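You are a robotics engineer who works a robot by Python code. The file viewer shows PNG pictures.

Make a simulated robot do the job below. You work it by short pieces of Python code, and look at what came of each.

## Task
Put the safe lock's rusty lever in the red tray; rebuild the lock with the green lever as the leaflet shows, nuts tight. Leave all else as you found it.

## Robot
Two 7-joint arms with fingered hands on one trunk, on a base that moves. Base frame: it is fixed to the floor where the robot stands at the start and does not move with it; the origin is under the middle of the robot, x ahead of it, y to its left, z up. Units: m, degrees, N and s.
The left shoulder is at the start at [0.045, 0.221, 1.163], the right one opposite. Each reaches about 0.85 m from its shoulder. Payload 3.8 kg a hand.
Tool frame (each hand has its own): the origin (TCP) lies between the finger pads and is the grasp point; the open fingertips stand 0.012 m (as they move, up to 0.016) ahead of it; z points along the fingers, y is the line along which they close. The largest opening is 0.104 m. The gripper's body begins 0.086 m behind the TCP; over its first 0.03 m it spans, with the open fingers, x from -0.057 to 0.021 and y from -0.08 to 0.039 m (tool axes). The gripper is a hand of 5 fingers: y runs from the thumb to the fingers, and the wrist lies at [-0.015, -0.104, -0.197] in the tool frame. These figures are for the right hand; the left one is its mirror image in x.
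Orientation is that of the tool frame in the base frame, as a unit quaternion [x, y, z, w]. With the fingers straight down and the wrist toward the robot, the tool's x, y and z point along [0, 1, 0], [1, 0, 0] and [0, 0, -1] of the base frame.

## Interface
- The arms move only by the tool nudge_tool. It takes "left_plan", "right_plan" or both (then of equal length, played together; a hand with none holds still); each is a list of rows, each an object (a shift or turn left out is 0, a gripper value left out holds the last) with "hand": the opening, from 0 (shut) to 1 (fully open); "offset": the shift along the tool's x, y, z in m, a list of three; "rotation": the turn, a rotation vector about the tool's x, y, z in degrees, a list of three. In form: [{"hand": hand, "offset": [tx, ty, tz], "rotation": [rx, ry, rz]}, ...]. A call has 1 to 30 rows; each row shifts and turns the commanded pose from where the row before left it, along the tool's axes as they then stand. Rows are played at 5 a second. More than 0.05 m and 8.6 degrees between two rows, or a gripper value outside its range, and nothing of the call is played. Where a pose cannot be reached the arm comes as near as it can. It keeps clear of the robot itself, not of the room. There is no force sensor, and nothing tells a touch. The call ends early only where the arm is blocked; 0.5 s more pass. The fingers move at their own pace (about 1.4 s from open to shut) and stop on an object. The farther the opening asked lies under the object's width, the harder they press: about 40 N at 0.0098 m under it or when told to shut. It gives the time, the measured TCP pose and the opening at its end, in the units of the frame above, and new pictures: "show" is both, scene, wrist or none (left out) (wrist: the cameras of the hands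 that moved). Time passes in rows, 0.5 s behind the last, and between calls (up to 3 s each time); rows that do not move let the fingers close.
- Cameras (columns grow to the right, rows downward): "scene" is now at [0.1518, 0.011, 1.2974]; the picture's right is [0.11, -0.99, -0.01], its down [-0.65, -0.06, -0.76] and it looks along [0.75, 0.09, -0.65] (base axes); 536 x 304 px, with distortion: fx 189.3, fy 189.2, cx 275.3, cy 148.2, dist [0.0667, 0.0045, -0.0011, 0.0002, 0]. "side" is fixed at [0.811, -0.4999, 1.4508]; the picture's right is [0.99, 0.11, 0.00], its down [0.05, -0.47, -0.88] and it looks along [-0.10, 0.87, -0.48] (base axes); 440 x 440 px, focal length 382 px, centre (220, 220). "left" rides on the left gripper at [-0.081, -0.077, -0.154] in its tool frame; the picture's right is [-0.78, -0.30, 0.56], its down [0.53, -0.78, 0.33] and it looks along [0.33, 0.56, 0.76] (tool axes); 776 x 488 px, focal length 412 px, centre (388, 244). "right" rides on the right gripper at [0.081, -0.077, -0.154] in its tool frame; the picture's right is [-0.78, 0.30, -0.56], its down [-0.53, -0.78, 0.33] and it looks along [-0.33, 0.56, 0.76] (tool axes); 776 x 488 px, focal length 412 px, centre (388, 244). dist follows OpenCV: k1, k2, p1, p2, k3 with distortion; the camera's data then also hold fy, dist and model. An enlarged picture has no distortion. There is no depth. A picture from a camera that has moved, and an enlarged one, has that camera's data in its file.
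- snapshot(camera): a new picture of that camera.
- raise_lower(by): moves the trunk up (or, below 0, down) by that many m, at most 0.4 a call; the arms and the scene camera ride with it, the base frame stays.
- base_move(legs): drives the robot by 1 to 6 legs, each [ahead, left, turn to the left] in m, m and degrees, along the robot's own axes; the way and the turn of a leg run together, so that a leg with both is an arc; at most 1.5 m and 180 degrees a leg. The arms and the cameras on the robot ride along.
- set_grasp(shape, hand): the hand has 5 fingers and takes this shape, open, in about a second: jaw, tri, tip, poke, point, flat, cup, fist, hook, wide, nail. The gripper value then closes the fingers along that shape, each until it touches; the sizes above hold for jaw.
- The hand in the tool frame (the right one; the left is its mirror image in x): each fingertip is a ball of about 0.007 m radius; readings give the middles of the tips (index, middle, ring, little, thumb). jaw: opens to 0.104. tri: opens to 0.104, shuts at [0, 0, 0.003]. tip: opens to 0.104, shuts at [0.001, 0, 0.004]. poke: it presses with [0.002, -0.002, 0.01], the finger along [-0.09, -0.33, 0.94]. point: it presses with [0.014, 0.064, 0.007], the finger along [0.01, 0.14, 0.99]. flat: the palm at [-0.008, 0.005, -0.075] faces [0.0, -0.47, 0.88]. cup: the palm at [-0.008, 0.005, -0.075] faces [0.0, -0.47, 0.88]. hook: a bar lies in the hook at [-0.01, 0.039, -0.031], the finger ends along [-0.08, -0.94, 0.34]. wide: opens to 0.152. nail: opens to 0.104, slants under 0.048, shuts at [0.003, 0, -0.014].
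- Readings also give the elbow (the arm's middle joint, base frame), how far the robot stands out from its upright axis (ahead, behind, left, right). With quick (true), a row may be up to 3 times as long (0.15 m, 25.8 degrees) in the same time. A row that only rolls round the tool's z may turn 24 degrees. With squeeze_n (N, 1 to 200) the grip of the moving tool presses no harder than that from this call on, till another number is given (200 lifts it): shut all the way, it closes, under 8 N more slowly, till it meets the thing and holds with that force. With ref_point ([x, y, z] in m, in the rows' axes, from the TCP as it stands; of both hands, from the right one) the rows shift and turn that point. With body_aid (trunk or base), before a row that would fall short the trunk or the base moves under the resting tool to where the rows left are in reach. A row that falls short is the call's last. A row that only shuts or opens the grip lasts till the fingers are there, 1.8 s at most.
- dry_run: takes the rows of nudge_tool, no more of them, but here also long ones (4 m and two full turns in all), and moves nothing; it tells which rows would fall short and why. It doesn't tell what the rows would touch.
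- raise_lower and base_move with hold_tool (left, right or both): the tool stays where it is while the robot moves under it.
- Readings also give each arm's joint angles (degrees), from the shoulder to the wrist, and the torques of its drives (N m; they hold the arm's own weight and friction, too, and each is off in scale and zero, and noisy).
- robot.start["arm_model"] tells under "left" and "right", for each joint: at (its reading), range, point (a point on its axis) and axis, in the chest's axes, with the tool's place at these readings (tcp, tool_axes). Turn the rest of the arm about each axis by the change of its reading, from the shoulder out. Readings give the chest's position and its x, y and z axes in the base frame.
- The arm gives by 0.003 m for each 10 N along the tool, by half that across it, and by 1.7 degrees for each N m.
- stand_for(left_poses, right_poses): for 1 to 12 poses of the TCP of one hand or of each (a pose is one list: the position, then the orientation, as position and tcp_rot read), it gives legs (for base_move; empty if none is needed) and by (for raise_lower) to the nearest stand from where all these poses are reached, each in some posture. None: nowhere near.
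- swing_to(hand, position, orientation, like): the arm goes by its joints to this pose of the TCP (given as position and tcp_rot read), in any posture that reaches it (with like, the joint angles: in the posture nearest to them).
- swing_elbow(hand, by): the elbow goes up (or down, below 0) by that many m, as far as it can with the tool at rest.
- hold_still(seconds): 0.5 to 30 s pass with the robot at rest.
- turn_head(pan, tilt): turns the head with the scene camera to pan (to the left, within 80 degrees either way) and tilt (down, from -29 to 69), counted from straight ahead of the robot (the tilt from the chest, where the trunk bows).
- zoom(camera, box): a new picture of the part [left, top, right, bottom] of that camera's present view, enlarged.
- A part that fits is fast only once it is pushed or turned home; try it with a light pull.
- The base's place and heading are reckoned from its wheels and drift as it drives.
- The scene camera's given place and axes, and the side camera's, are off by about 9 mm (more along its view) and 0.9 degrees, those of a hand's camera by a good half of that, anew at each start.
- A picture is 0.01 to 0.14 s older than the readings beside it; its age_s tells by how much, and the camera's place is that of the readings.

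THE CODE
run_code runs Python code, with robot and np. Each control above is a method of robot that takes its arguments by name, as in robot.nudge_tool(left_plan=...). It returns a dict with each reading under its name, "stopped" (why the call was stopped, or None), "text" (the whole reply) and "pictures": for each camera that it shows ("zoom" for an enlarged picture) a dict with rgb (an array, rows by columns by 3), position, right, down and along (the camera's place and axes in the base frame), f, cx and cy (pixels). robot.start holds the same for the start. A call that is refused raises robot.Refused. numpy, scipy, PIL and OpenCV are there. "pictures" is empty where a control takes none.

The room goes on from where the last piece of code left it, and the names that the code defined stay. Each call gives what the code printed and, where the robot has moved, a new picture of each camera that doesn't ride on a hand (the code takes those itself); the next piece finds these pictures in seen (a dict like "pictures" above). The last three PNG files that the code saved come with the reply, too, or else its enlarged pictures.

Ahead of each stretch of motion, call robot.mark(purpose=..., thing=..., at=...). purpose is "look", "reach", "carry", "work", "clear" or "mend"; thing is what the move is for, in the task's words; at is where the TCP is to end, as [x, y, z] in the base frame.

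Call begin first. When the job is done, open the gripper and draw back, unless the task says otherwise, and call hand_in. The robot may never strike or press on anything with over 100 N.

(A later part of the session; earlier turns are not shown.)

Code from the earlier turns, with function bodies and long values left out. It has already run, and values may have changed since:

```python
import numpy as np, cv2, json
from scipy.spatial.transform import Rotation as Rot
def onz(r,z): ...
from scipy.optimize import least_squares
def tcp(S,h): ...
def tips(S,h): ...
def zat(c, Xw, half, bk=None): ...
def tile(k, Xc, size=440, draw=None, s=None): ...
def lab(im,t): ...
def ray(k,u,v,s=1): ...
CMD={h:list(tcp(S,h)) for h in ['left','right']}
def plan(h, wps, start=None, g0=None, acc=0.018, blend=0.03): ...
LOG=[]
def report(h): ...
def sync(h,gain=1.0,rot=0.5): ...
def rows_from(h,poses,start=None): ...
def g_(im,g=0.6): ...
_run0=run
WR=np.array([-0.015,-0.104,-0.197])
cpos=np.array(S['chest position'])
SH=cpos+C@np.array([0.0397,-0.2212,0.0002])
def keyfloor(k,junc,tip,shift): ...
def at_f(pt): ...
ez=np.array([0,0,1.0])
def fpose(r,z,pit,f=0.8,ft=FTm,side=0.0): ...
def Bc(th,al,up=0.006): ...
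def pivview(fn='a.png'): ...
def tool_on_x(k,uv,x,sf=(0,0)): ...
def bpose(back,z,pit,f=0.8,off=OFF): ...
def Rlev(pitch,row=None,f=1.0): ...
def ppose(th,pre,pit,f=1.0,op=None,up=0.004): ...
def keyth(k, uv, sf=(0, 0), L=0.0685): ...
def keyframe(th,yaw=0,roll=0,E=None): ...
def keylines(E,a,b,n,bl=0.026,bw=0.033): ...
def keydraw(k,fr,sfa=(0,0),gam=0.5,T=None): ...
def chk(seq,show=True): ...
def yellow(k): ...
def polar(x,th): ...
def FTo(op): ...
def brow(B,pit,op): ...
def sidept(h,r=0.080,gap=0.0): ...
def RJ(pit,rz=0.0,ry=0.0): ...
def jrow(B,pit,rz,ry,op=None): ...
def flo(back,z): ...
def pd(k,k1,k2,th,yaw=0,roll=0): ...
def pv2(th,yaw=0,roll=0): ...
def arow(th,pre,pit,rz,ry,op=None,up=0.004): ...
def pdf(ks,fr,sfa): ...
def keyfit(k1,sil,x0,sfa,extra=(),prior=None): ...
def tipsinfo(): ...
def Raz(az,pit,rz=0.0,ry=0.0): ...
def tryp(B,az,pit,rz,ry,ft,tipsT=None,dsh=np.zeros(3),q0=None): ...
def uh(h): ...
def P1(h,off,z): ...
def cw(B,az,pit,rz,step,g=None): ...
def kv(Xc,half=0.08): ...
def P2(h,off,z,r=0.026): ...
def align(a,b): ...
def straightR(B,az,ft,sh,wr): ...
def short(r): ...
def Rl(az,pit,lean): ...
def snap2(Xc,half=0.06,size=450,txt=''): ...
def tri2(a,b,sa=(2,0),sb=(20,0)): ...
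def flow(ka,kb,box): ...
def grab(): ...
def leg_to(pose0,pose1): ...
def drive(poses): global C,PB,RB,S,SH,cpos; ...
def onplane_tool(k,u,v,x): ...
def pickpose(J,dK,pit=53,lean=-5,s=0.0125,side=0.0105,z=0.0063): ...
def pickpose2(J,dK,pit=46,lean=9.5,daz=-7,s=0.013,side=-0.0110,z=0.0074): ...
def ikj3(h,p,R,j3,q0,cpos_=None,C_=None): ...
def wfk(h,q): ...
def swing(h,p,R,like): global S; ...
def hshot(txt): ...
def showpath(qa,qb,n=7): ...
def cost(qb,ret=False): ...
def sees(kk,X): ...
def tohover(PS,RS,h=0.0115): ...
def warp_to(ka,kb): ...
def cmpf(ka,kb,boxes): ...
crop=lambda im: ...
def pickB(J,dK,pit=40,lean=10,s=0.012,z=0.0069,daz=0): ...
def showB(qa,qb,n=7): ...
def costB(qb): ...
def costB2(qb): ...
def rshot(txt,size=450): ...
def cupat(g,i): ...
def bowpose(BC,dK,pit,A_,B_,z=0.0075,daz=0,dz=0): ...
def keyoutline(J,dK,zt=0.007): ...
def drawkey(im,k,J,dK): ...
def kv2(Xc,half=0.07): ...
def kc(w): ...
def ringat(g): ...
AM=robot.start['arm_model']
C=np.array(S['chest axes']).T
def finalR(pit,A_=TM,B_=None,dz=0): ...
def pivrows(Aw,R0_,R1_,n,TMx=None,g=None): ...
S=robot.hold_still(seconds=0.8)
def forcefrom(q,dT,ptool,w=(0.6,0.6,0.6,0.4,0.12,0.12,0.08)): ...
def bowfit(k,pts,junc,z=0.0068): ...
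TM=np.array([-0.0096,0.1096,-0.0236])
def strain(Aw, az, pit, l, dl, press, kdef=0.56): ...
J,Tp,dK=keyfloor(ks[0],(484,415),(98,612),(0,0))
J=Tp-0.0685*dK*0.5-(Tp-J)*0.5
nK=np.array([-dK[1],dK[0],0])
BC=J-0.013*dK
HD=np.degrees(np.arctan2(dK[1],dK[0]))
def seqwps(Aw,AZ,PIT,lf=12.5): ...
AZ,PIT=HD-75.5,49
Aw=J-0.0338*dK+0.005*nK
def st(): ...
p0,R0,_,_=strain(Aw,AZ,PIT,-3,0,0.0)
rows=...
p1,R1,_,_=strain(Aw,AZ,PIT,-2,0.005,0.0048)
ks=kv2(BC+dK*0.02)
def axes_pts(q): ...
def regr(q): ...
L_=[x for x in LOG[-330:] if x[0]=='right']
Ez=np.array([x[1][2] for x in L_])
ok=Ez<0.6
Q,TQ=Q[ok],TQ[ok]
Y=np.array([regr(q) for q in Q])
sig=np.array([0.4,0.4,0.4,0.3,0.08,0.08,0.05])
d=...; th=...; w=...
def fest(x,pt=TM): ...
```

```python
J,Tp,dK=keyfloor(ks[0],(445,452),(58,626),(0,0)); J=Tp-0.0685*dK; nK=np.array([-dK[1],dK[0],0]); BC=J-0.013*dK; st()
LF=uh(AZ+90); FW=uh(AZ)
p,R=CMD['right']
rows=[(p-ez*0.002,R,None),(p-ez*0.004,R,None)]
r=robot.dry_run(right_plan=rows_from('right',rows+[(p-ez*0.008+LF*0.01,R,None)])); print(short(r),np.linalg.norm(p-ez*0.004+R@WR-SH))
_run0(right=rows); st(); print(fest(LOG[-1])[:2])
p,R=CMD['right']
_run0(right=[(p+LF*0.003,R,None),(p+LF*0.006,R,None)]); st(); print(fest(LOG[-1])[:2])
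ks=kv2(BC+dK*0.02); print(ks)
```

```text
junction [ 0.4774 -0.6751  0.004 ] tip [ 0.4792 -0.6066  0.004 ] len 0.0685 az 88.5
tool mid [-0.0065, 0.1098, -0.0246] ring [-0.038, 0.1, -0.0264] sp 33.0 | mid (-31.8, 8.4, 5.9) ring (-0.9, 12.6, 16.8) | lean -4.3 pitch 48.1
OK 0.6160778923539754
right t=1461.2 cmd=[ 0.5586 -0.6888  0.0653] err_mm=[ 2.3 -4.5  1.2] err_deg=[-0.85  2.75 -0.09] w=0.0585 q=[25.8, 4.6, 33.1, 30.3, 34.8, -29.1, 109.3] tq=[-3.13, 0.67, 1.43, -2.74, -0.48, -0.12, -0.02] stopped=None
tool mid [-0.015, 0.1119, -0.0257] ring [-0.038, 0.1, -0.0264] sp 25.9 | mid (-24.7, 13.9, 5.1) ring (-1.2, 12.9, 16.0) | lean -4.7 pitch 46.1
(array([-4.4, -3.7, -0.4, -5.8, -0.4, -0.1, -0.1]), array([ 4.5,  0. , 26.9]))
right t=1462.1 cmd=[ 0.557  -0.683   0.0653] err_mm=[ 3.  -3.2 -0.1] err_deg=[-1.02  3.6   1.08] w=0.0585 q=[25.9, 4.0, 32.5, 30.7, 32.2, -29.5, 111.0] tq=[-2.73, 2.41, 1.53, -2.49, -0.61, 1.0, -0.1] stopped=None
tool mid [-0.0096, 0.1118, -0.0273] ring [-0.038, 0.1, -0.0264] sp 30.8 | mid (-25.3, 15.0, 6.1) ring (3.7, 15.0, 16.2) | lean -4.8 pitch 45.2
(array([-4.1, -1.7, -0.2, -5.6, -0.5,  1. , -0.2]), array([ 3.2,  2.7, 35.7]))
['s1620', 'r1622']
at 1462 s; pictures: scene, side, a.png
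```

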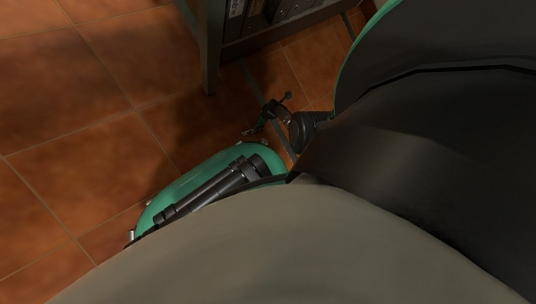

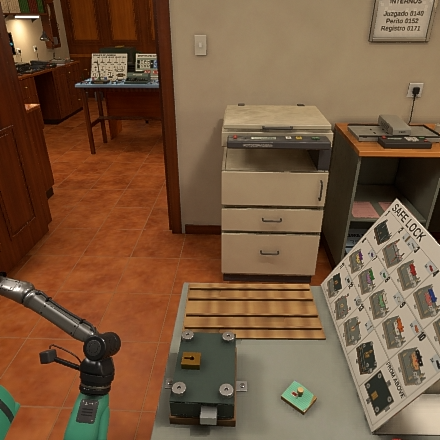

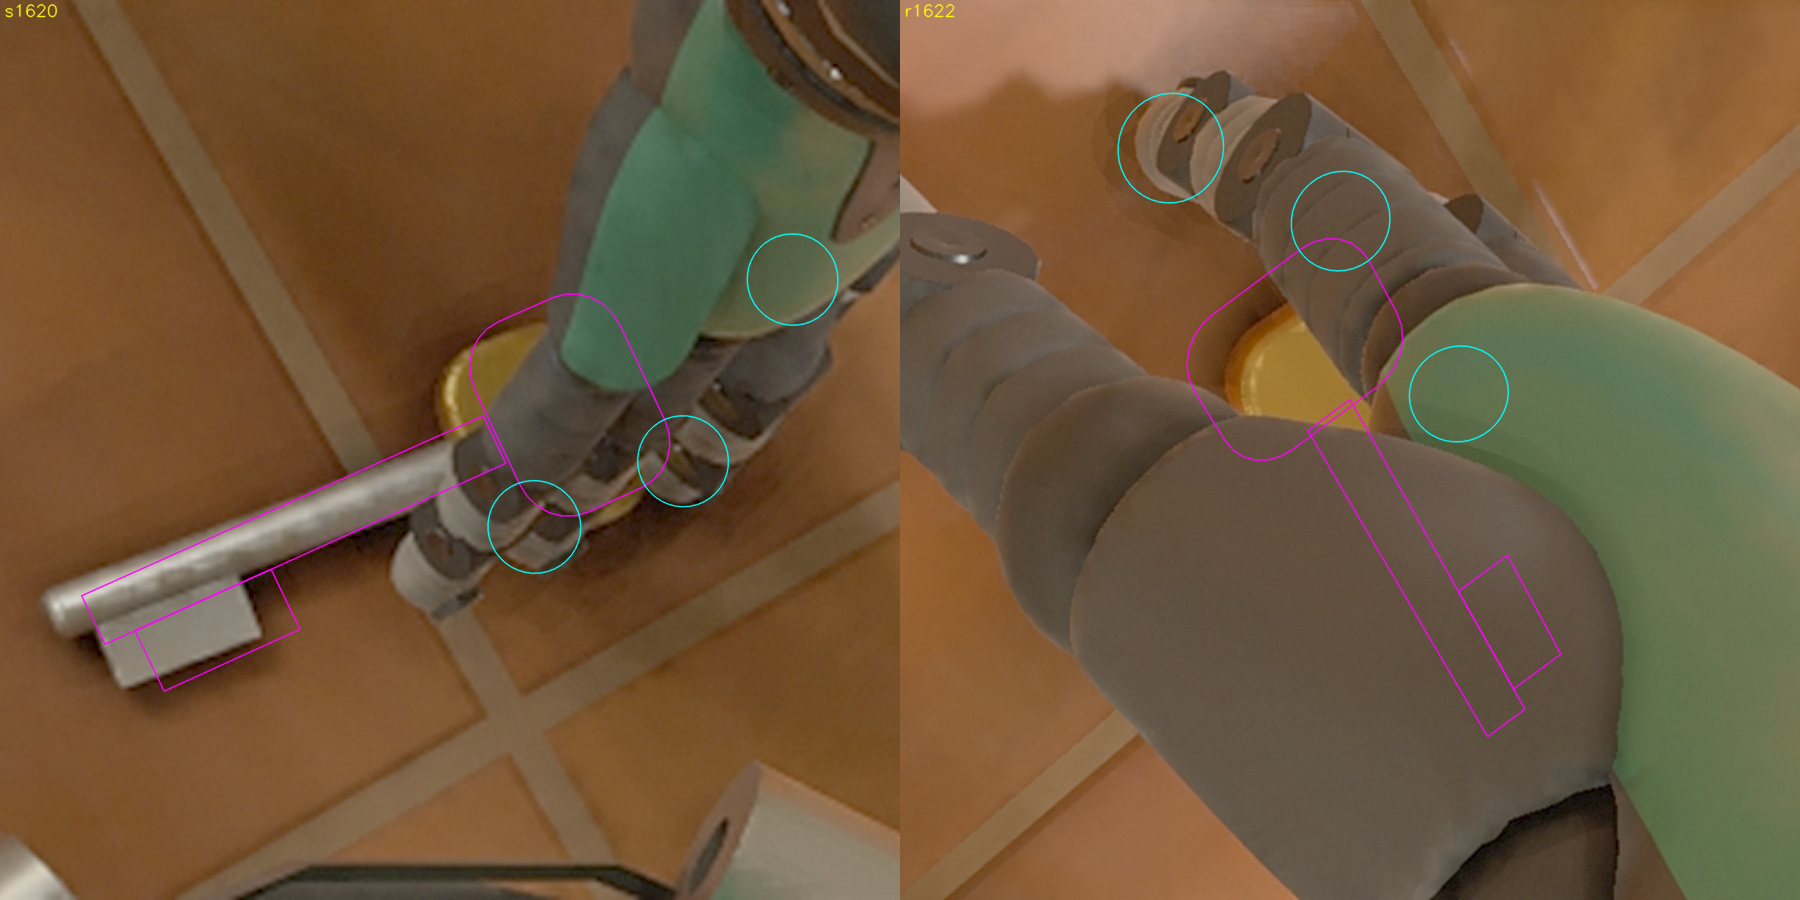

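```python
def Jac(q,ptool=np.zeros(3)):
    q=np.array(q,float); p,R,_=wfk('right',q); x=p+R@ptool; A=axes_pts(q)
    return np.array([np.concatenate([np.cross(a,x-(cpos+pt)),a]) for a,pt,_ in A]).T
X_=[x for x in LOG if x[0]=='right'][-24:]
rowsA=[];rowsb=[]; Wt=np.array([1/0.0009]*3+[1/np.radians(0.2)]*3)
for x in X_:
    q=np.array(x[6]); dT=np.array(x[7])-regr(q)@th; e=np.concatenate([x[3]/1000,np.radians(x[4])])
    rowsA.append(Jac(q)*(-dT)[None,:]*Wt[:,None]); rowsb.append(e*Wt)
from scipy.optimize import nnls
cj,rn=nnls(np.vstack(rowsA),np.concatenate(rowsb)); print('deg per Nm',np.round(np.degrees(cj),3),'rms',rn/np.sqrt(6*len(X_)))
for x in X_:
    q=np.array(x[6]); dT=np.array(x[7])-regr(q)@th; e=Jac(q)@(-cj*dT)
    if np.abs(x[4]).max()>0.6: print(np.round(x[3],1),np.round(x[4],1),'model',np.round(e[:3]*1000,1),np.round(np.degrees(e[3:]),1))
k=zat('scene',J+0.07*dK,0.13); im=np.ascontiguousarray(g_(tile(k,None,900),0.55)); lab(im,k); cv2.imwrite('a.png',im[:,:,::-1])
```

```text
deg per Nm [0.    0.089 0.    0.    0.696 0.455 0.402] rms 3.8519718762218904
[ 0.  -2.6  0.9] [-0.9  0.8  0.2] model [-0.4 -2.8 -0.3] [-0.4  0.1  0.2]
[ 0.  -2.7  1.1] [-0.9  0.9  0.3] model [-0.5 -2.3 -0.3] [-0.4  0.1  0.3]
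[-0.1 -5.2 -3.7] [-2.7  1.2 -0.3] model [-1.7 -2.6 -0.2] [-0.2  0.5  0.2]
[ -3.6 -12.5  -6. ] [-4.3  1.9  1.1] model [ -3.7 -13.4  -0.3] [-1.3  1.1  1. ]
[ 2.1 -1.5 -2.3] [-1.5  0.6 -0.1] model [-0.4  2.2 -0. ] [ 0.3  0.1 -0.3]
[ 1.5 -4.3 -2.2] [-2.4  1.3 -0.1] model [-1.4 -0.5 -0.2] [-0.   0.4  0. ]
[ 2.2 -3.4 -3.1] [-2.4  0.9 -0.3] model [-1.1  1.6 -0.1] [ 0.2  0.3 -0.2]
[-1.2 -1.9  1.7] [-0.8  0.6  0.2] model [-0.6 -4.3 -0.4] [-0.5  0.2  0.1]
[ 1.4 -1.4  3.8] [-2.2  1.1 -0.2] model [0.6 4.5 0.3] [ 0.4 -0.3  0.3]
[ 0.5 -2.4  1.1] [-0.4  1.1 -0.2] model [ 0.6 -2.4  0.6] [-0.1 -0.1 -0.2]
[ 0.8 -3.7  1.3] [-0.7  0.7  0.3] model [ 0.9 -4.7  0.5] [-0.7 -0.2  0.2]
[ 2.3 -4.5  1.2] [-0.8  2.8 -0.1] model [ 1.2 -4.5  0.9] [-0.3 -0.2 -0.3]
[ 3.  -3.2 -0.1] [-1.   3.6  1.1] model [-0.2 -0.5  0.3] [ 0.4  0.2 -0.3]
at 1462 s; pictures: a.png
```

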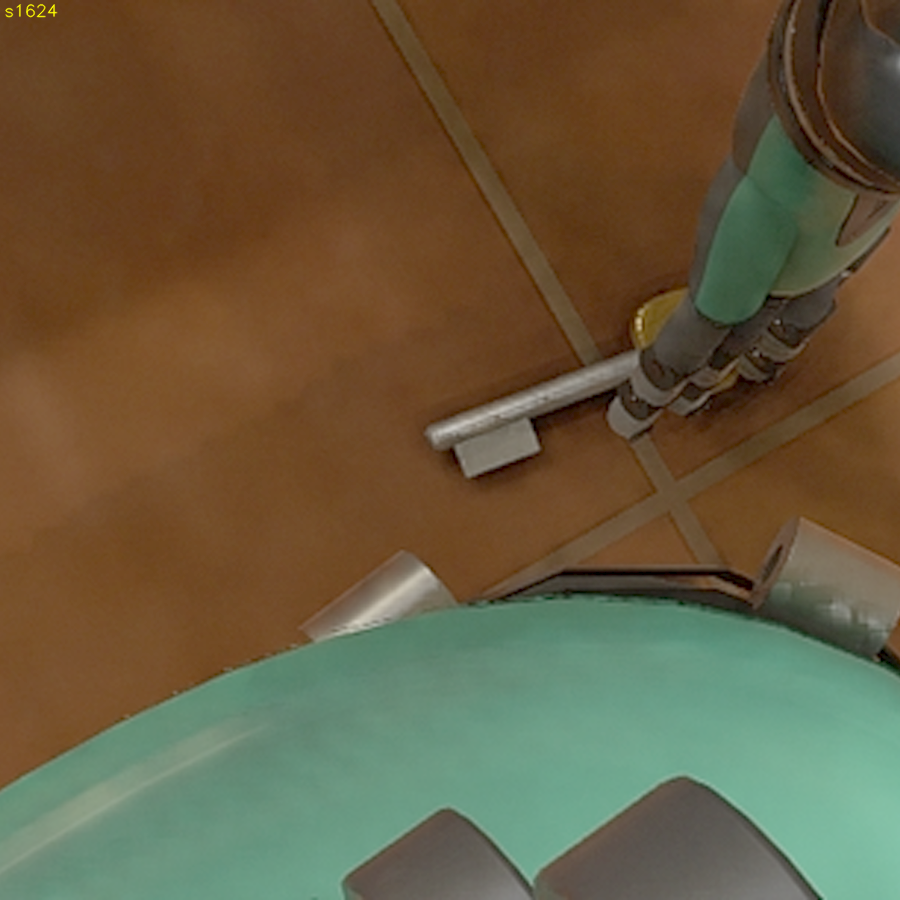

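```python
tipof={}
XS=[x for x in X_ if np.abs(x[4]).max()>0.6]
tt=[ringat(0.65),ringat(0.45),np.array([-0.0121,0.1057,-0.0182]),np.array([-0.0127,0.0993,-0.0125]),np.array([-0.0109,0.1081,-0.0216]),np.array([-0.012,0.1056,-0.0172]),np.array([-0.0115,0.1065,-0.0177]),np.array([-0.008,0.1094,-0.0215]),np.array([-0.0089,0.0949,-0.0091]),np.array([-0.0101,0.109,-0.0232]),np.array([-0.0065,0.1098,-0.0246]),np.array([-0.015,0.1119,-0.0257]),np.array([-0.0096,0.1118,-0.0273])]
pre=[]
for x,t in zip(XS,tt):
    q=np.array(x[6]); R=wfk('right',q)[1]; pre.append((Jac(q),Jac(q,t)[:3],R,R@t,np.array(x[7])-regr(q)@th,np.concatenate([x[3]/1000,np.radians(x[4])])))
def skew(r): return np.array([[0,-r[2],r[1]],[r[2],0,-r[0]],[-r[1],r[0],0]])
def comp(par,Jt,Jp,R,r):
    ct,ca,cr=par[:3]; cj_=np.radians(par[3:10])
    G=np.vstack([R@np.diag([ct,ct,ca])@R.T*1e-3,np.radians(cr)*skew(r)])
    return G+Jt@(cj_[:,None]*Jp.T)
def solveF(par,d):
    Jt,Jp,R,r,dT,e=d; A=np.vstack([-Jp.T/(sig*1.5)[:,None],comp(par,Jt,Jp,R,r)*Wt[:,None]]); b=np.concatenate([dT/(sig*1.5),e*Wt])
    F=np.linalg.lstsq(A,b,rcond=None)[0]; return F,A@F-b
f=lambda par:np.concatenate([solveF(par,d)[1] for d in pre])
s=least_squares(f,[0.15,0.3,1.7]+[0.02]*7,bounds=(0,10)); PAR=s.x; print(np.round(PAR,3),np.sqrt((s.fun**2).mean()))
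for d,t in zip(pre,tt):
    F,res=solveF(PAR,d); print('F',np.round(F,1),'mu',round(np.hypot(*F[:2])/F[2],2),'Fx_tool',round((d[2].T@F)[0],1),'dx',round((t[0]+0.0096)*1000,1),'res',round(np.abs(res).max(),1))
```

```text
[0.    0.    1.132 0.035 0.07  0.    0.    0.797 0.012 0.   ] 1.5700389821950247
F [-1.4 -1.4  9.9] mu 0.2 Fx_tool 1.2 dx -26.5 res 1.2
F [-1.6 -1.8 10.9] mu 0.22 Fx_tool 1.4 dx -26.0 res 1.4
F [-2.9 -0.8 24.6] mu 0.12 Fx_tool -3.1 dx -2.5 res 4.3
F [ -7.8 -10.   31.1] mu 0.41 Fx_tool -4.5 dx -3.1 res 6.5
F [ 0.5  3.4 19.1] mu 0.18 Fx_tool -1.3 dx -1.3 res 3.0
F [-1.7  1.1 26.5] mu 0.08 Fx_tool -2.8 dx -2.4 res 3.0
F [-1.1  2.4 24.8] mu 0.11 Fx_tool -2.6 dx -1.9 res 3.8
F [-1.1 -2.4  5.5] mu 0.47 Fx_tool 1.1 dx 1.6 res 1.9
F [-1.3  6.1 26.3] mu 0.24 Fx_tool 3.6 dx 0.7 res 4.8
F [ 2.4  0.6 16.9] mu 0.14 Fx_tool -0.9 dx -0.5 res 1.8
F [ 1.2 -3.2  6.8] mu 0.5 Fx_tool 2.9 dx 3.1 res 1.5
F [ 4.4 -0.7 29. ] mu 0.15 Fx_tool -0.5 dx -5.4 res 1.9
F [ 2.6  1.3 36.8] mu 0.08 Fx_tool -3.7 dx 0.0 res 6.4
at 1462 s; pictures: none, as the robot has not moved
```

```python
J,Tp,dK=keyfloor(k,(636,364),(430,438),(0,0)); J=Tp-0.0685*dK; nK=np.array([-dK[1],dK[0],0]); BC=J-0.013*dK
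HD=np.degrees(np.arctan2(dK[1],dK[0])); AZ,PIT=HD-70,50; LF=uh(AZ+90); FW=uh(AZ)
Aw=J-0.034*dK+0.004*nK; Aw[2]=0.0073
R0=Rl(AZ,PIT,0); p0=Aw-R0@TM
p,R=CMD['right']; cur=p+R@TM; print('virtual now',kc(cur))
a1=tips(S,'right')[1].copy(); a1[2]=0.006; a2=a1-0.005*dK; a2[2]=0.013
rows=[(a1-R@TM,R,None)]+plan('right',[(a2-R@TM,R,None,0.008),(p0+ez*0.007,R0,None,0.008),(p0,R0,None,0.005)],start=(a1-R@TM,R),blend=0.003)+[(p0-ez*0.003,R0,None)]
print([kc(p+R@TM) for p,R,g in rows])
r=robot.dry_run(right_plan=rows_from('right',rows+[(p0-ez*0.008,R0,None)])); print(short(r)); assert short(r)=='OK'
_run0(right=rows); st()
_run0(right=[(p0-ez*0.0055,R0,0.86),(p0-ez*0.008,R0,0.86)]); st()
p,R=CMD['right']
_run0(right=[(p+LF*x,R,None) for x in (0.003,0.007,0.011,0.014)]); st()
S=robot.hold_still(seconds=0.6); report('right'); st()
ks=kv2(BC+dK*0.02); print(ks)
```

```text
junction [ 0.4765 -0.6661  0.004 ] tip [ 0.483  -0.6012  0.004 ] len 0.0652 az 84.2
virtual now (-24.2, 7.3, -0.9)
[(-31.9, 11.2, 6.0), (-35.9, 11.2, 11.6), (-36.4, 9.9, 13.2), (-35.6, 8.1, 13.5), (-34.9, 6.4, 13.8), (-34.2, 4.6, 14.2), (-34.0, 4.0, 11.7), (-34.0, 4.0, 7.3), (-34.0, 4.0, 4.3)]
OK
right t=1464.4 cmd=[ 0.5569 -0.6903  0.0731] err_mm=[-0.5  0.1  0. ] err_deg=[ 0.02  0.93 -0.07] w=0.0581 q=[19.9, 1.5, 29.4, 38.7, 35.7, -24.0, 113.3] tq=[0.06, 3.72, 2.23, 1.47, -0.25, 0.08, 0.07] stopped=None
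tool mid [-0.01, 0.1084, -0.0235] ring [-0.038, 0.1, -0.0264] sp 29.4 | mid (-33.2, 5.0, 6.6) ring (-5.8, 11.4, 15.0) | lean -0.2 pitch 49.1
right t=1465.3 cmd=[ 0.5569 -0.6903  0.0681] err_mm=[ 3.8 -4.4  2. ] err_deg=[ 0.62  3.48 -1.08] w=0.0492 q=[23.2, 3.1, 29.7, 34.2, 32.3, -25.3, 117.0] tq=[-2.47, -1.18, 1.29, -3.62, -0.05, 0.59, 0.03] stopped=None
tool mid [-0.0118, 0.1087, -0.023] ring [-0.0366, 0.0925, -0.0178] sp 30.1 | mid (-33.6, 3.9, 7.0) ring (-5.5, -2.2, 15.8) | lean -1.4 pitch 46.8
right t=1466.6 cmd=[ 0.5535 -0.6768  0.0681] err_mm=[ 7.4 -5.8  1. ] err_deg=[ 0.65  2.72 -2.28] w=0.0541 q=[22.4, 0.9, 31.2, 36.2, 30.2, -24.7, 118.2] tq=[-1.07, -7.25, -0.71, -4.07, 1.44, -1.23, 0.29] stopped=None
tool mid [0.0016, 0.1089, -0.0238] ring [-0.037, 0.094, -0.0203] sp 41.5 | mid (-32.5, 1.1, 4.9) ring (7.9, 0.7, 14.3) | lean -1.2 pitch 47.5
right t=1467.2 cmd=[ 0.5535 -0.6768  0.0681] err_mm=[ 9.3 -7.5  2. ] err_deg=[ 0.42  2.51 -2.13] w=0.0531 q=[22.6, 1.0, 31.1, 36.2, 30.2, -24.4, 118.1] tq=[-2.69, -9.26, -1.4, -6.29, 1.67, -2.46, 0.59] stopped=None
tool mid [-0.0005, 0.1104, -0.0277] ring [-0.0382, 0.0969, -0.0242] sp 40.2 | mid (-33.7, 3.0, 7.2) ring (5.6, 3.4, 15.4) | lean -1.0 pitch 47.7
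['s1626', 'r1628']
at 1467 s; pictures: scene, side, a.png
```

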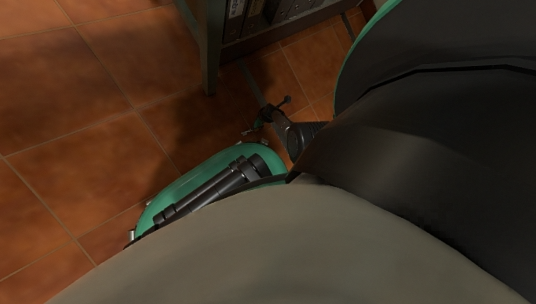

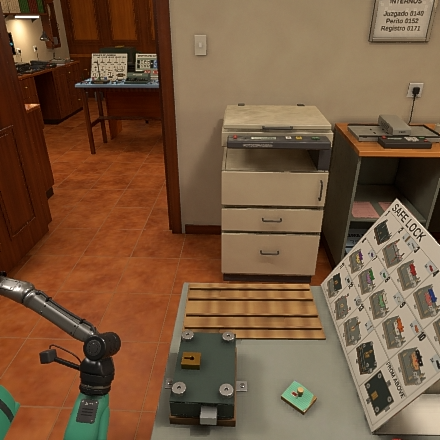

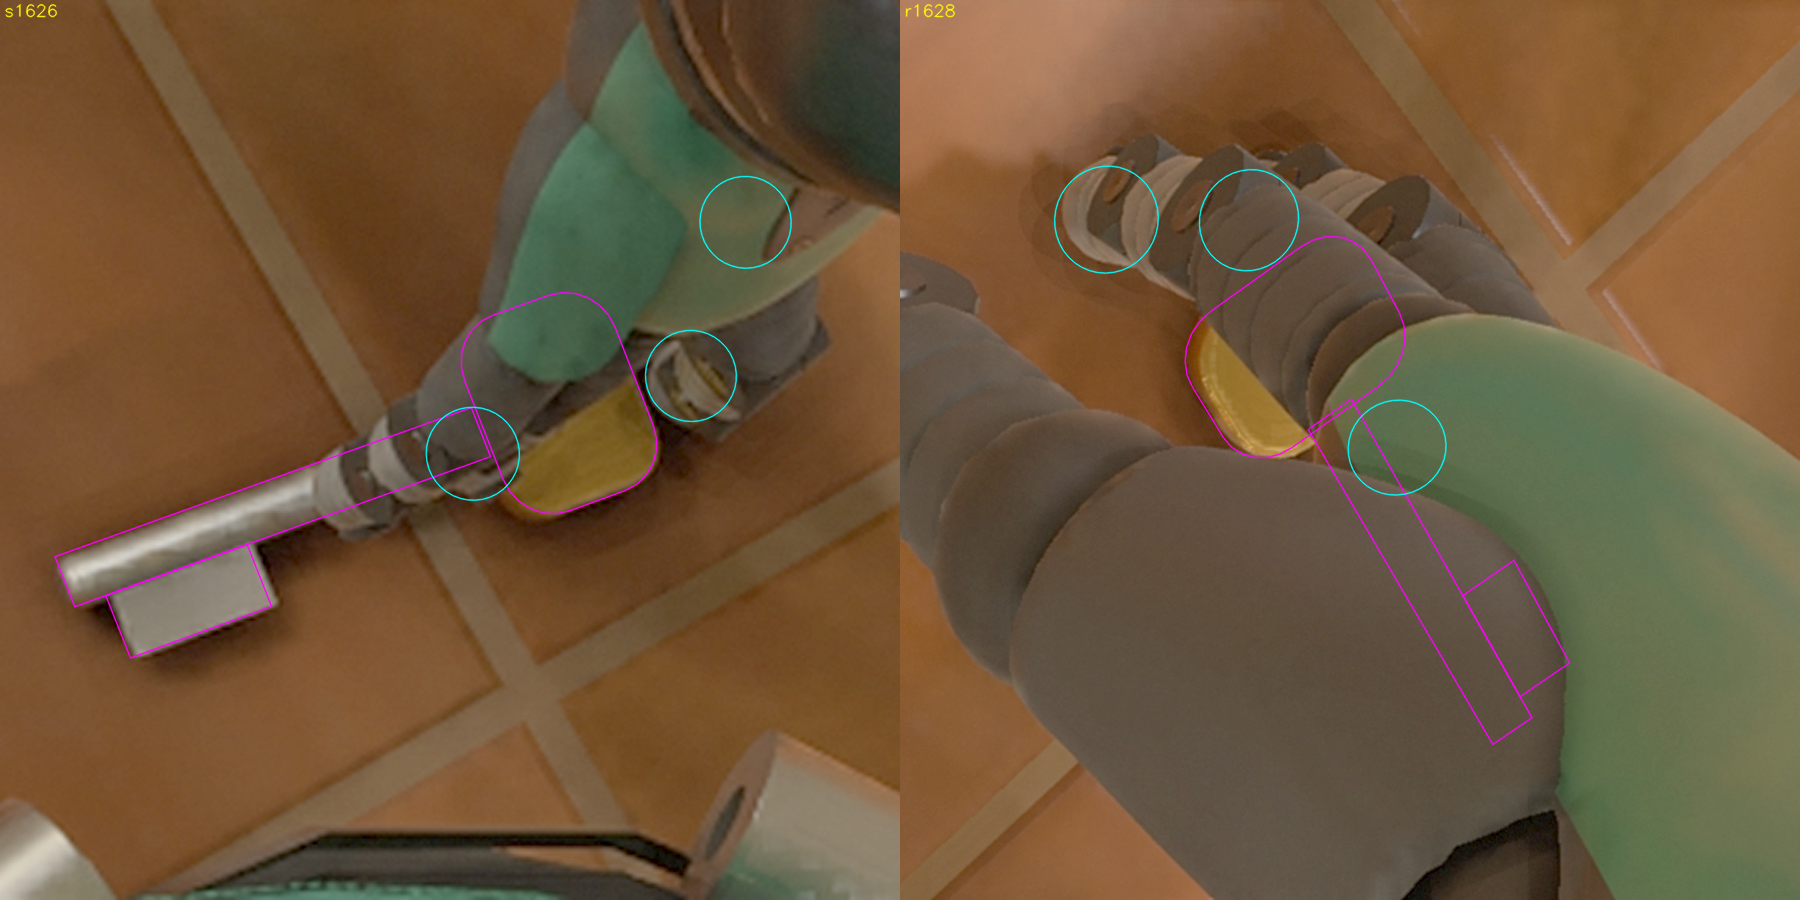

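```python
S=robot.hold_still(seconds=0.5); report('right'); st(); print(fest(LOG[-1])[1:3])
def about(piv,rotv,tr,n):
    p,R=CMD['right']; out=[]
    for i in range(1,n+1):
        f=i/n; Q=Rot.from_rotvec(np.array(rotv)*f).as_matrix(); out.append((piv+Q@(p-piv)+np.array(tr)*f,Q@R,None))
    return out
def kxy(w): return np.array([(w-J)@dK,(w-J)@nK])
T=tips(S,'right'); m,rg=kxy(T[1]),kxy(T[2]); ok=abs(m[0]+0.0335)<0.003
print('ok',ok)
if ok:
    tgt=np.array([0.0075,0.0122]); a0=np.arctan2(*(rg-m)[::-1]); a1=np.arctan2(*(tgt-m)[::-1]); dsp=np.linalg.norm(tgt-m)-np.linalg.norm(rg-m)
    ln=dK*np.cos(a1)+nK*np.sin(a1); print('yaw',np.degrees(a1-a0),'dsp',dsp)
    rows=about(T[1],ez*(a1-a0),ln*np.clip(dsp*2.0,0,0.009),4)
    _run0(right=rows); st(); print(fest(LOG[-1])[1:3])
    T=tips(S,'right'); m,rg=kxy(T[1]),kxy(T[2])
    if abs(m[0]+0.0335)<0.003 and rg[0]>0.0045 and 0.009<rg[1]<0.016:
        a0=np.arctan2(*(rg-m)[::-1]); a1=np.arctan2(*(tgt-m)[::-1]); ln=dK*np.cos(a1)+nK*np.sin(a1)
        dl=(T[2][2]-T[1][2]-0.0005)/np.linalg.norm(rg-m); print('lean by',np.degrees(dl))
        rows=about(T[1],np.cross(ez,ln)*dl+ez*(a1-a0)*0.6,ln*0.0015+ez*0.002,5)
        _run0(right=rows); st(); print(fest(LOG[-1])[1:3])
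ks=kv2(BC+dK*0.02); print(ks)
```

```text
right t=1467.7 cmd=[ 0.5535 -0.6768  0.0681] err_mm=[  8.4 -10.8   2. ] err_deg=[ 0.21  2.48 -2.05] w=0.0508 q=[22.4, 1.2, 31.0, 36.3, 30.2, -24.5, 118.1] tq=[-0.82, -12.5, -2.02, -5.99, 2.63, -3.18, 0.78] stopped=None
tool mid [-0.0041, 0.1107, -0.025] ring [-0.0383, 0.0955, -0.0238] sp 37.4 | mid (-33.4, 2.9, 5.2) ring (2.4, 2.8, 16.1) | lean -0.8 pitch 47.6
(array([  1.1, -15.7,  37.6]), array([ 15. , -26.4, -27.3]))
ok True
yaw 12.966624705262783 dsp 0.00615416811879102
time: 1469.1
left_position: [0.477, -0.0901, 0.6811]
left_tcp_rot: [0.994, 0.057, -0.09, 0.005]
left_gripper_width: 0.0493
left_shape: tri
left_fingertips: [[-0.0091, 0.0315, 0.004], [0.0072, 0.0314, 0.0044], [0.0253, -0.0073, -0.055], [0.0359, -0.0076, -0.0616], [0.0007, -0.0324, 0.0028]]
left_joint angles: [83.8, 119.2, -58.8, 143.8, 138.3, -69.8, -71.7]
left_joint torques: [2.84, 5.3, 6.45, -1.8, 0.82, 0.05, 0.2]
left_elbow: [0.207, 0.1027, 0.9553]
right_position: [0.5549, -0.6705, 0.0671]
right_tcp_rot: [0.771, -0.504, 0.213, -0.325]
right_gripper_width: 0.0458
right_shape: cup
right_fingertips: [[0.0197, 0.0956, -0.0246], [-0.0305, 0.0809, -0.0023], [-0.0375, 0.0992, -0.0253], [-0.0638, 0.0742, -0.0373], [0.0544, 0.0402, -0.0334]]
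right_joint angles: [21.0, 1.5, 26.5, 38.1, 27.3, -25.8, 114.0]
right_joint torques: [1.19, 2.54, 1.16, 3.47, -1.19, 0.13, 0.26]
right_elbow: [0.3652, -0.6116, 0.5769]
right joints allow a turn about the tool's z of: [30.0, -10.0]
trunk travel left (down, up): [0.0, 0.456]
robot x, y, heading: [0.209, -0.3935, 7.6]
stands out: [0.409, 0.353, 0.562, 0.405]
chest position: [0.3254, -0.3726, 0.8898]
chest axes: [[0.8503, 0.1129, -0.5141], [-0.1316, 0.9913, -0.0001], [0.5096, 0.0677, 0.8577]]
head pan, tilt: [-40.1, 62.0]
stopped in row 4 (right hand): the arm was blocked; the commanded pose is now the measured one
right t=1469.1 cmd=[ 0.5445 -0.6497  0.0681] err_mm=[ 10.4 -20.8  -1. ] err_deg=[-1.87  3.82 -3.54] w=0.0458 q=[21.0, 1.5, 26.5, 38.1, 27.3, -25.8, 114.0] tq=[1.19, 2.54, 1.16, 3.47, -1.19, 0.13, 0.26] stopped=stopped in row 4 (right hand): the arm was blocked; the commanded pose is now the measured one
Traceback (most recent call last):
  File "code462", line 14, in <module>
    _run0(right=rows); st(); print(fest(LOG[-1])[1:3])
    ~~~~~^^^^^^^^^^^^
  File "code38", line 18, in run
    raise RuntimeError('stopped: '+str(S['stopped']))
RuntimeError: stopped: stopped in row 4 (right hand): the arm was blocked; the commanded pose is now the measured one
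at 1469 s; pictures: scene, side
```

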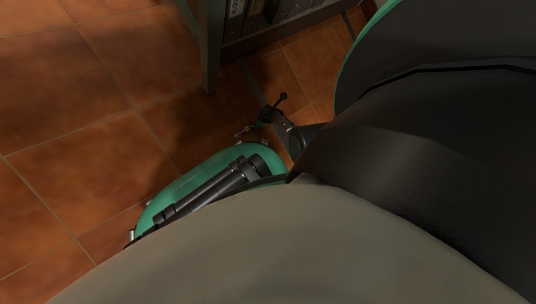

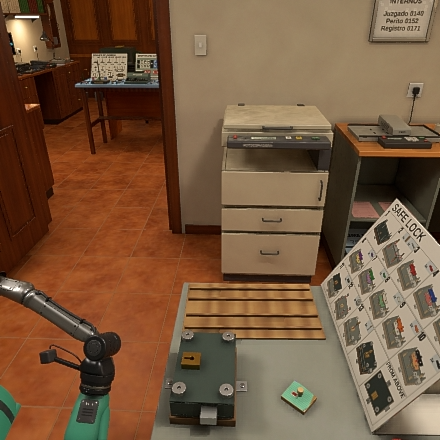

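```python
CMD['right']=[x.copy() for x in tcp(S,'right')]; st()
ks=kv2(BC+dK*0.05,0.14); print(ks)
```

```text
tool mid [-0.0305, 0.0809, -0.0023] ring [-0.0375, 0.0992, -0.0253] sp 30.2 | mid (4.8, -12.9, 10.7) ring (-3.5, 16.0, 13.7) | lean 0.0 pitch 45.7
['s1630', 'r1632']
at 1469 s; pictures: a.png
```

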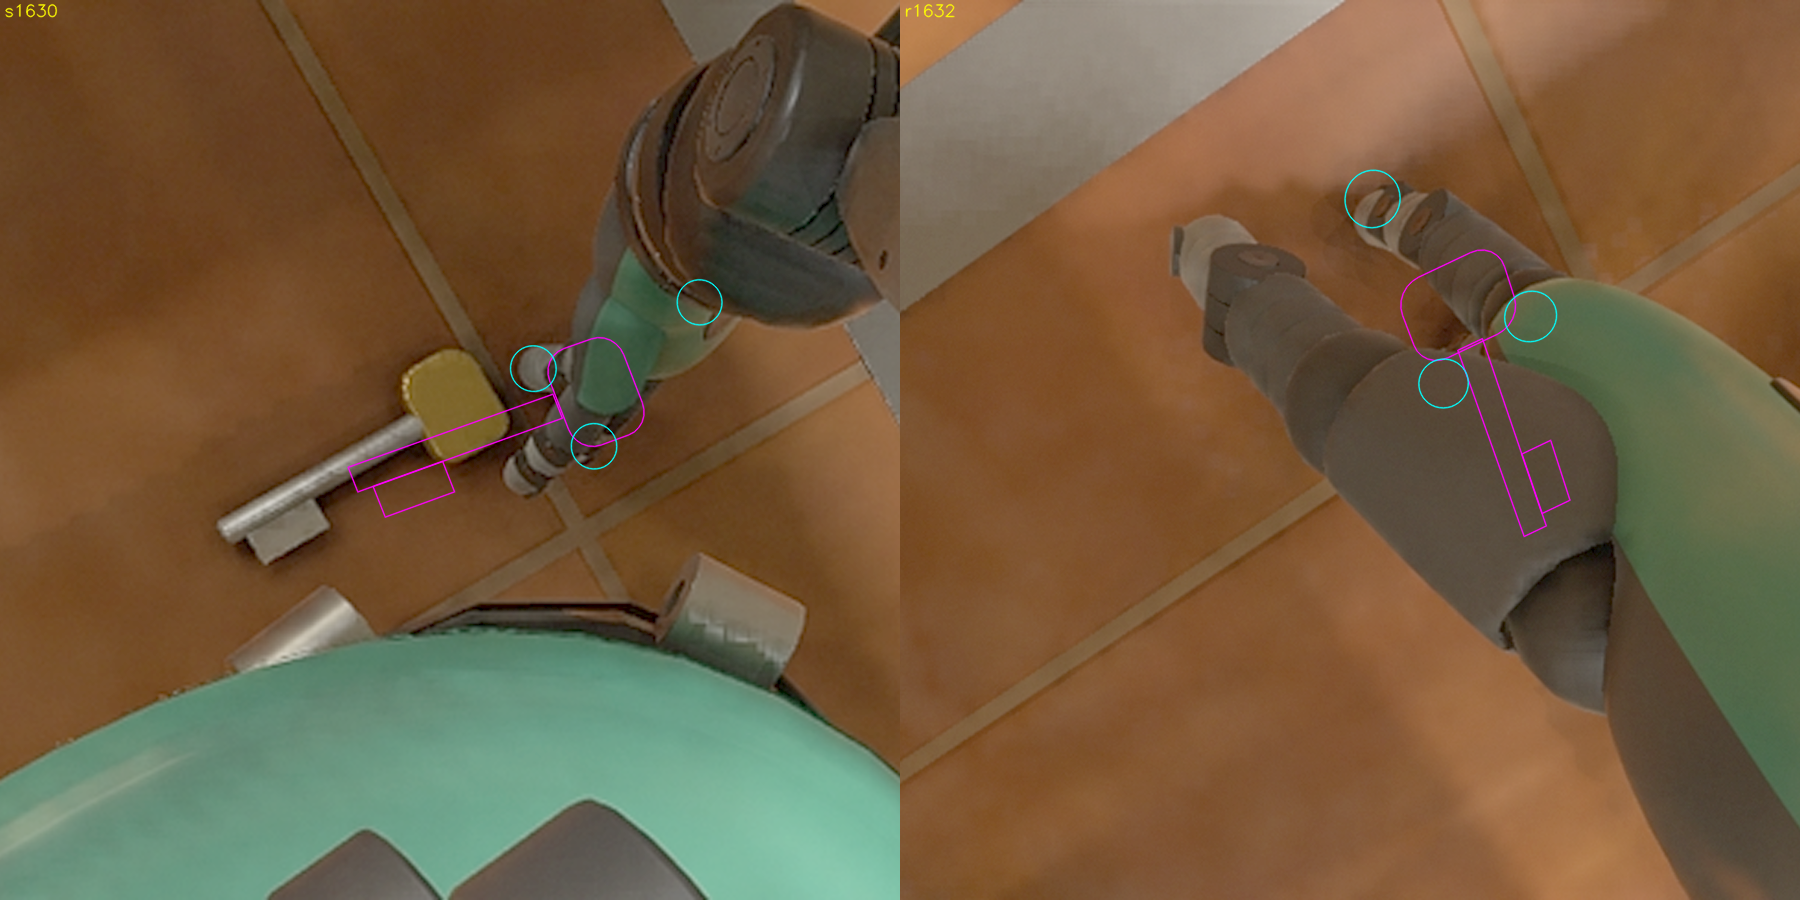

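```python
p,R=CMD['right']
_run0(right=[(p+ez*0.006,R,1.0),(p+ez*0.014,R,1.0),(p+ez*0.016,R,1.0)]); st()
k=zat('scene',np.array([0.49,-0.61,0.004]),0.07); im=np.ascontiguousarray(g_(tile(k,None,900),0.55)); lab(im,k); cv2.imwrite('a.png',im[:,:,::-1]); print(k)
print(S['left_position'],S['left_joint angles'],S['left_elbow'])
```

```text
right t=1470.5 cmd=[ 0.5549 -0.6705  0.0831] err_mm=[0.5 1.1 1.8] err_deg=[ 1.01 -1.69 -0.71] w=0.0584 q=[15.7, -0.8, 27.1, 48.6, 27.8, -29.7, 114.8] tq=[0.61, 3.5, 1.75, 3.38, 0.0, 0.22, 0.05] stopped=None
tool mid [-0.0093, 0.1102, -0.025] ring [-0.0391, 0.1001, -0.028] sp 31.6 | mid (-28.2, 7.0, 20.3) ring (0.1, 17.3, 29.9) | lean -0.2 pitch 47.7
s1634
[0.4768, -0.0904, 0.6814] [83.7, 119.1, -58.8, 143.7, 138.2, -69.7, -71.7] [0.2061, 0.1038, 0.9546]
at 1470 s; pictures: scene, side, a.png
```

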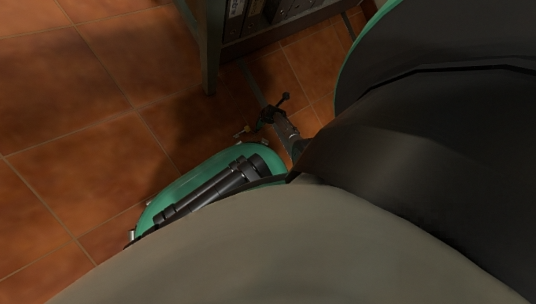

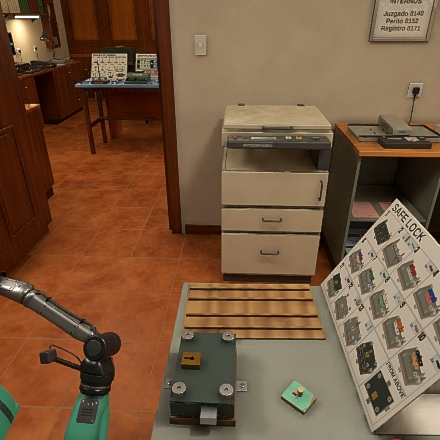

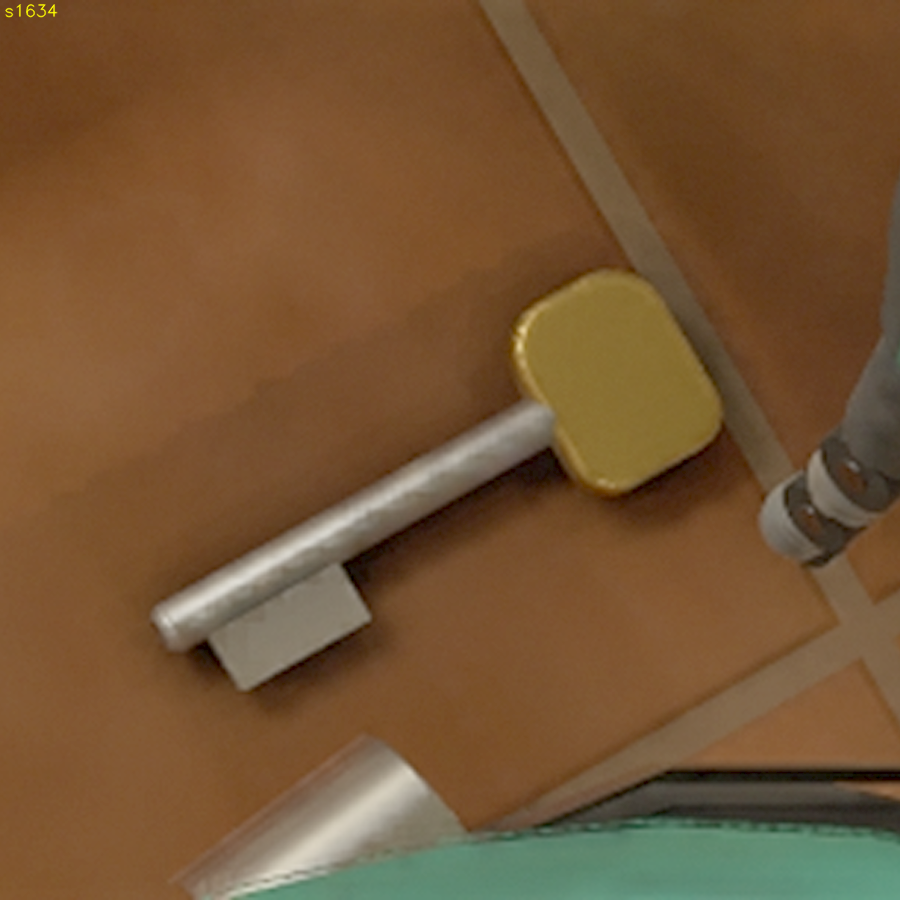

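```python
sync('right',1,1)
J,Tp,dK=keyfloor(k,(541,424),(165,630),(0,0)); J=(J+Tp)/2-0.03425*dK; nK=np.array([-dK[1],dK[0],0]); BC=J-0.013*dK
print('end',kc(onz(ray(k,686,340),0.006)))
HD=np.degrees(np.arctan2(dK[1],dK[0]))
def pinchrows(J,dK,pit=50,daz=-69,s0=-0.0336,n0=0.0045,drag=0.0145,press=0.008,l0=-1.5,l1=13.5):
    nK=np.array([-dK[1],dK[0],0]); az=np.degrees(np.arctan2(dK[1],dK[0]))+daz; LF=uh(az+90)
    A=J+s0*dK+n0*nK; A[2]=0.0073
    def P_(lat,dz,l,rigid=True):
        d=np.radians(l-l0) if rigid else 0.0; V=A+(lat*np.cos(d)+dz*np.sin(d)+0.007*d)*LF+(dz*np.cos(d)-lat*np.sin(d))*ez
        R=Rl(az,pit,l); return (V-R@TM,R,None)
    app=[P_(0,0.012,l0),P_(0,0.006,l0),P_(0,0.002,l0)]
    go=[P_(0,-0.003,l0),P_(0.001,-press,l0),P_(drag*0.5,-press,l0),P_(drag,-press,l0),P_(drag+0.001,-press,l0+4.5),P_(drag+0.002,-press,l0+9.5),P_(drag+0.002,-press,l1),
        P_(0.009,-press+0.0005,l1,False),P_(0.003,-0.005,l1,False),P_(0.0025,-0.003,l1,False)]
    return app,go,az
qn=np.array(S['right_joint angles'])
for dx,dy in ((0,0),(0,0.02),(0,0.04),(0.01,0.045)):
    sh=-np.array([dx,dy,0]); app,go,az=pinchrows(J+sh,dK); p,R,_=go[-1]
    rows=app+go+[(p+ez*z,R,None) for z in (0.01,0.03,0.06)]
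    r=robot.dry_run(right_plan=rows_from('right',rows)); t=r['text'].split('\n')[0]
    print(dx,dy,t[:130] if 'fall short' in t else 'OK',[round(np.linalg.norm(x[0]+x[1]@WR-SH),4) for x in (go[1],go[6])],[np.round(ikj3('right',x[0],x[1],25,qn)[0][3:]) for x in (go[1],go[6])])
```

```text
junction [ 0.4887 -0.6258  0.004 ] tip [ 0.4852 -0.5591  0.004 ] len 0.0669 az 93.0
end (-25.6, -0.5, 6.0)
0 0 right hand would fall short: row 10 (row 10: the arm would meet the robot's body; short by 0.006 m and 6.0 degrees; another postur [np.float64(0.6081), np.float64(0.6117)] [array([ 36.,  35., -23., 108.]), array([ 33., -51.,  -5., 186.])]
0 0.02 right hand would fall short: row 10 (row 10: the arm would meet the robot's body; short by 0.003 m and 3.0 degrees; another postur [np.float64(0.6107), np.float64(0.6118)] [array([ 34.,  39., -24., 104.]), array([ 33., -29.,  -4., 165.])]
0 0.04 OK [np.float64(0.614), np.float64(0.6125)] [array([ 31.,  45., -24.,  99.]), array([ 32.,  -5.,  -4., 142.])]
0.01 0.045 OK [np.float64(0.6133), np.float64(0.6117)] [array([ 31.,  47., -24.,  97.]), array([ 33.,   6.,  -3., 131.])]
at 1470 s; pictures: scene, side
```

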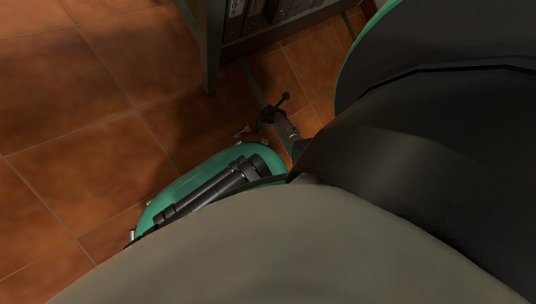

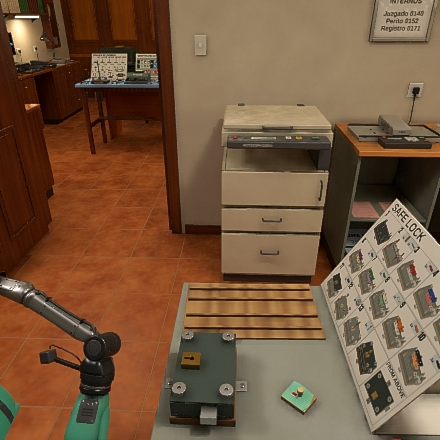

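```python
for dx,dy in ((0.0,0.04),(0.015,0.045),(0.02,0.06),(0.03,0.06)):
  for pit in (45,47,49):
    sh=-np.array([dx,dy,0]); app,go,az=pinchrows(J+sh,dK,pit); p,R,_=go[-1]
    rows=app+go+[(p+ez*z,R,None) for z in (0.01,0.03,0.06)]
    r=robot.dry_run(right_plan=rows_from('right',rows)); t=r['text'].split('\n')[0]
    print(dx,dy,pit,t[28:60] if 'fall short' in t else 'OK',[round(float(np.linalg.norm(x[0]+x[1]@WR-SH)),4) for x in (go[1],go[6])],[np.round(ikj3('right',x[0],x[1],28,qn)[0][3:]).tolist() for x in (go[1],go[4],go[6])])
print(AM['left']['range'])
```

```text
0.0 0.04 45 OK [0.6179, 0.6164] [[26.0, 28.0, -25.0, 110.0], [32.0, 17.0, -20.0, 120.0], [28.0, -36.0, -8.0, 169.0]]
0.0 0.04 47 OK [0.616, 0.6145] [[28.0, 34.0, -25.0, 105.0], [34.0, 24.0, -20.0, 114.0], [30.0, -26.0, -6.0, 159.0]]
0.0 0.04 49  row 10 (row 10: the arm would m [0.6146, 0.613] [[30.0, 40.0, -25.0, 100.0], [35.0, 31.0, -19.0, 107.0], [32.0, -9.0, -5.0, 143.0]]
0.015 0.045 45 OK [0.6158, 0.6145] [[29.0, 30.0, -25.0, 109.0], [34.0, 20.0, -20.0, 118.0], [30.0, -31.0, -8.0, 164.0]]
0.015 0.045 47 OK [0.6142, 0.6129] [[30.0, 36.0, -25.0, 104.0], [36.0, 27.0, -20.0, 111.0], [32.0, -19.0, -6.0, 153.0]]
0.015 0.045 49  row 10 (row 10: the arm would m [0.613, 0.6117] [[32.0, 42.0, -25.0, 99.0], [37.0, 34.0, -19.0, 104.0], [33.0, 2.0, -4.0, 132.0]]
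0.02 0.06 45 OK [0.6177, 0.6148] [[26.0, 35.0, -25.0, 104.0], [33.0, 24.0, -20.0, 114.0], [30.0, -21.0, -7.0, 155.0]]
0.02 0.06 47 OK [0.6162, 0.6133] [[28.0, 40.0, -25.0, 100.0], [35.0, 31.0, -20.0, 107.0], [31.0, -5.0, -5.0, 140.0]]
0.02 0.06 49 OK [0.6152, 0.6122] [[29.0, 47.0, -25.0, 94.0], [35.0, 39.0, -20.0, 100.0], [32.0, 22.0, -4.0, 113.0]]
0.03 0.06 45 OK [0.616, 0.6137] [[28.0, 35.0, -25.0, 104.0], [34.0, 25.0, -20.0, 113.0], [31.0, -19.0, -7.0, 153.0]]
0.03 0.06 47 OK [0.6147, 0.6123] [[30.0, 41.0, -25.0, 99.0], [36.0, 33.0, -20.0, 106.0], [32.0, -2.0, -5.0, 137.0]]
0.03 0.06 49 OK [0.6138, 0.6114] [[31.0, 47.0, -25.0, 94.0], [36.0, 41.0, -20.0, 99.0], [33.0, 29.0, -4.0, 106.0]]
[[-66.0, 170.0], [-23.0, 147.0], [-147.0, 147.0], [2.0, 144.0], [-164.0, 164.0], [-115.0, 115.0], [-172.0, 172.0]]
at 1470 s; pictures: scene, side
```

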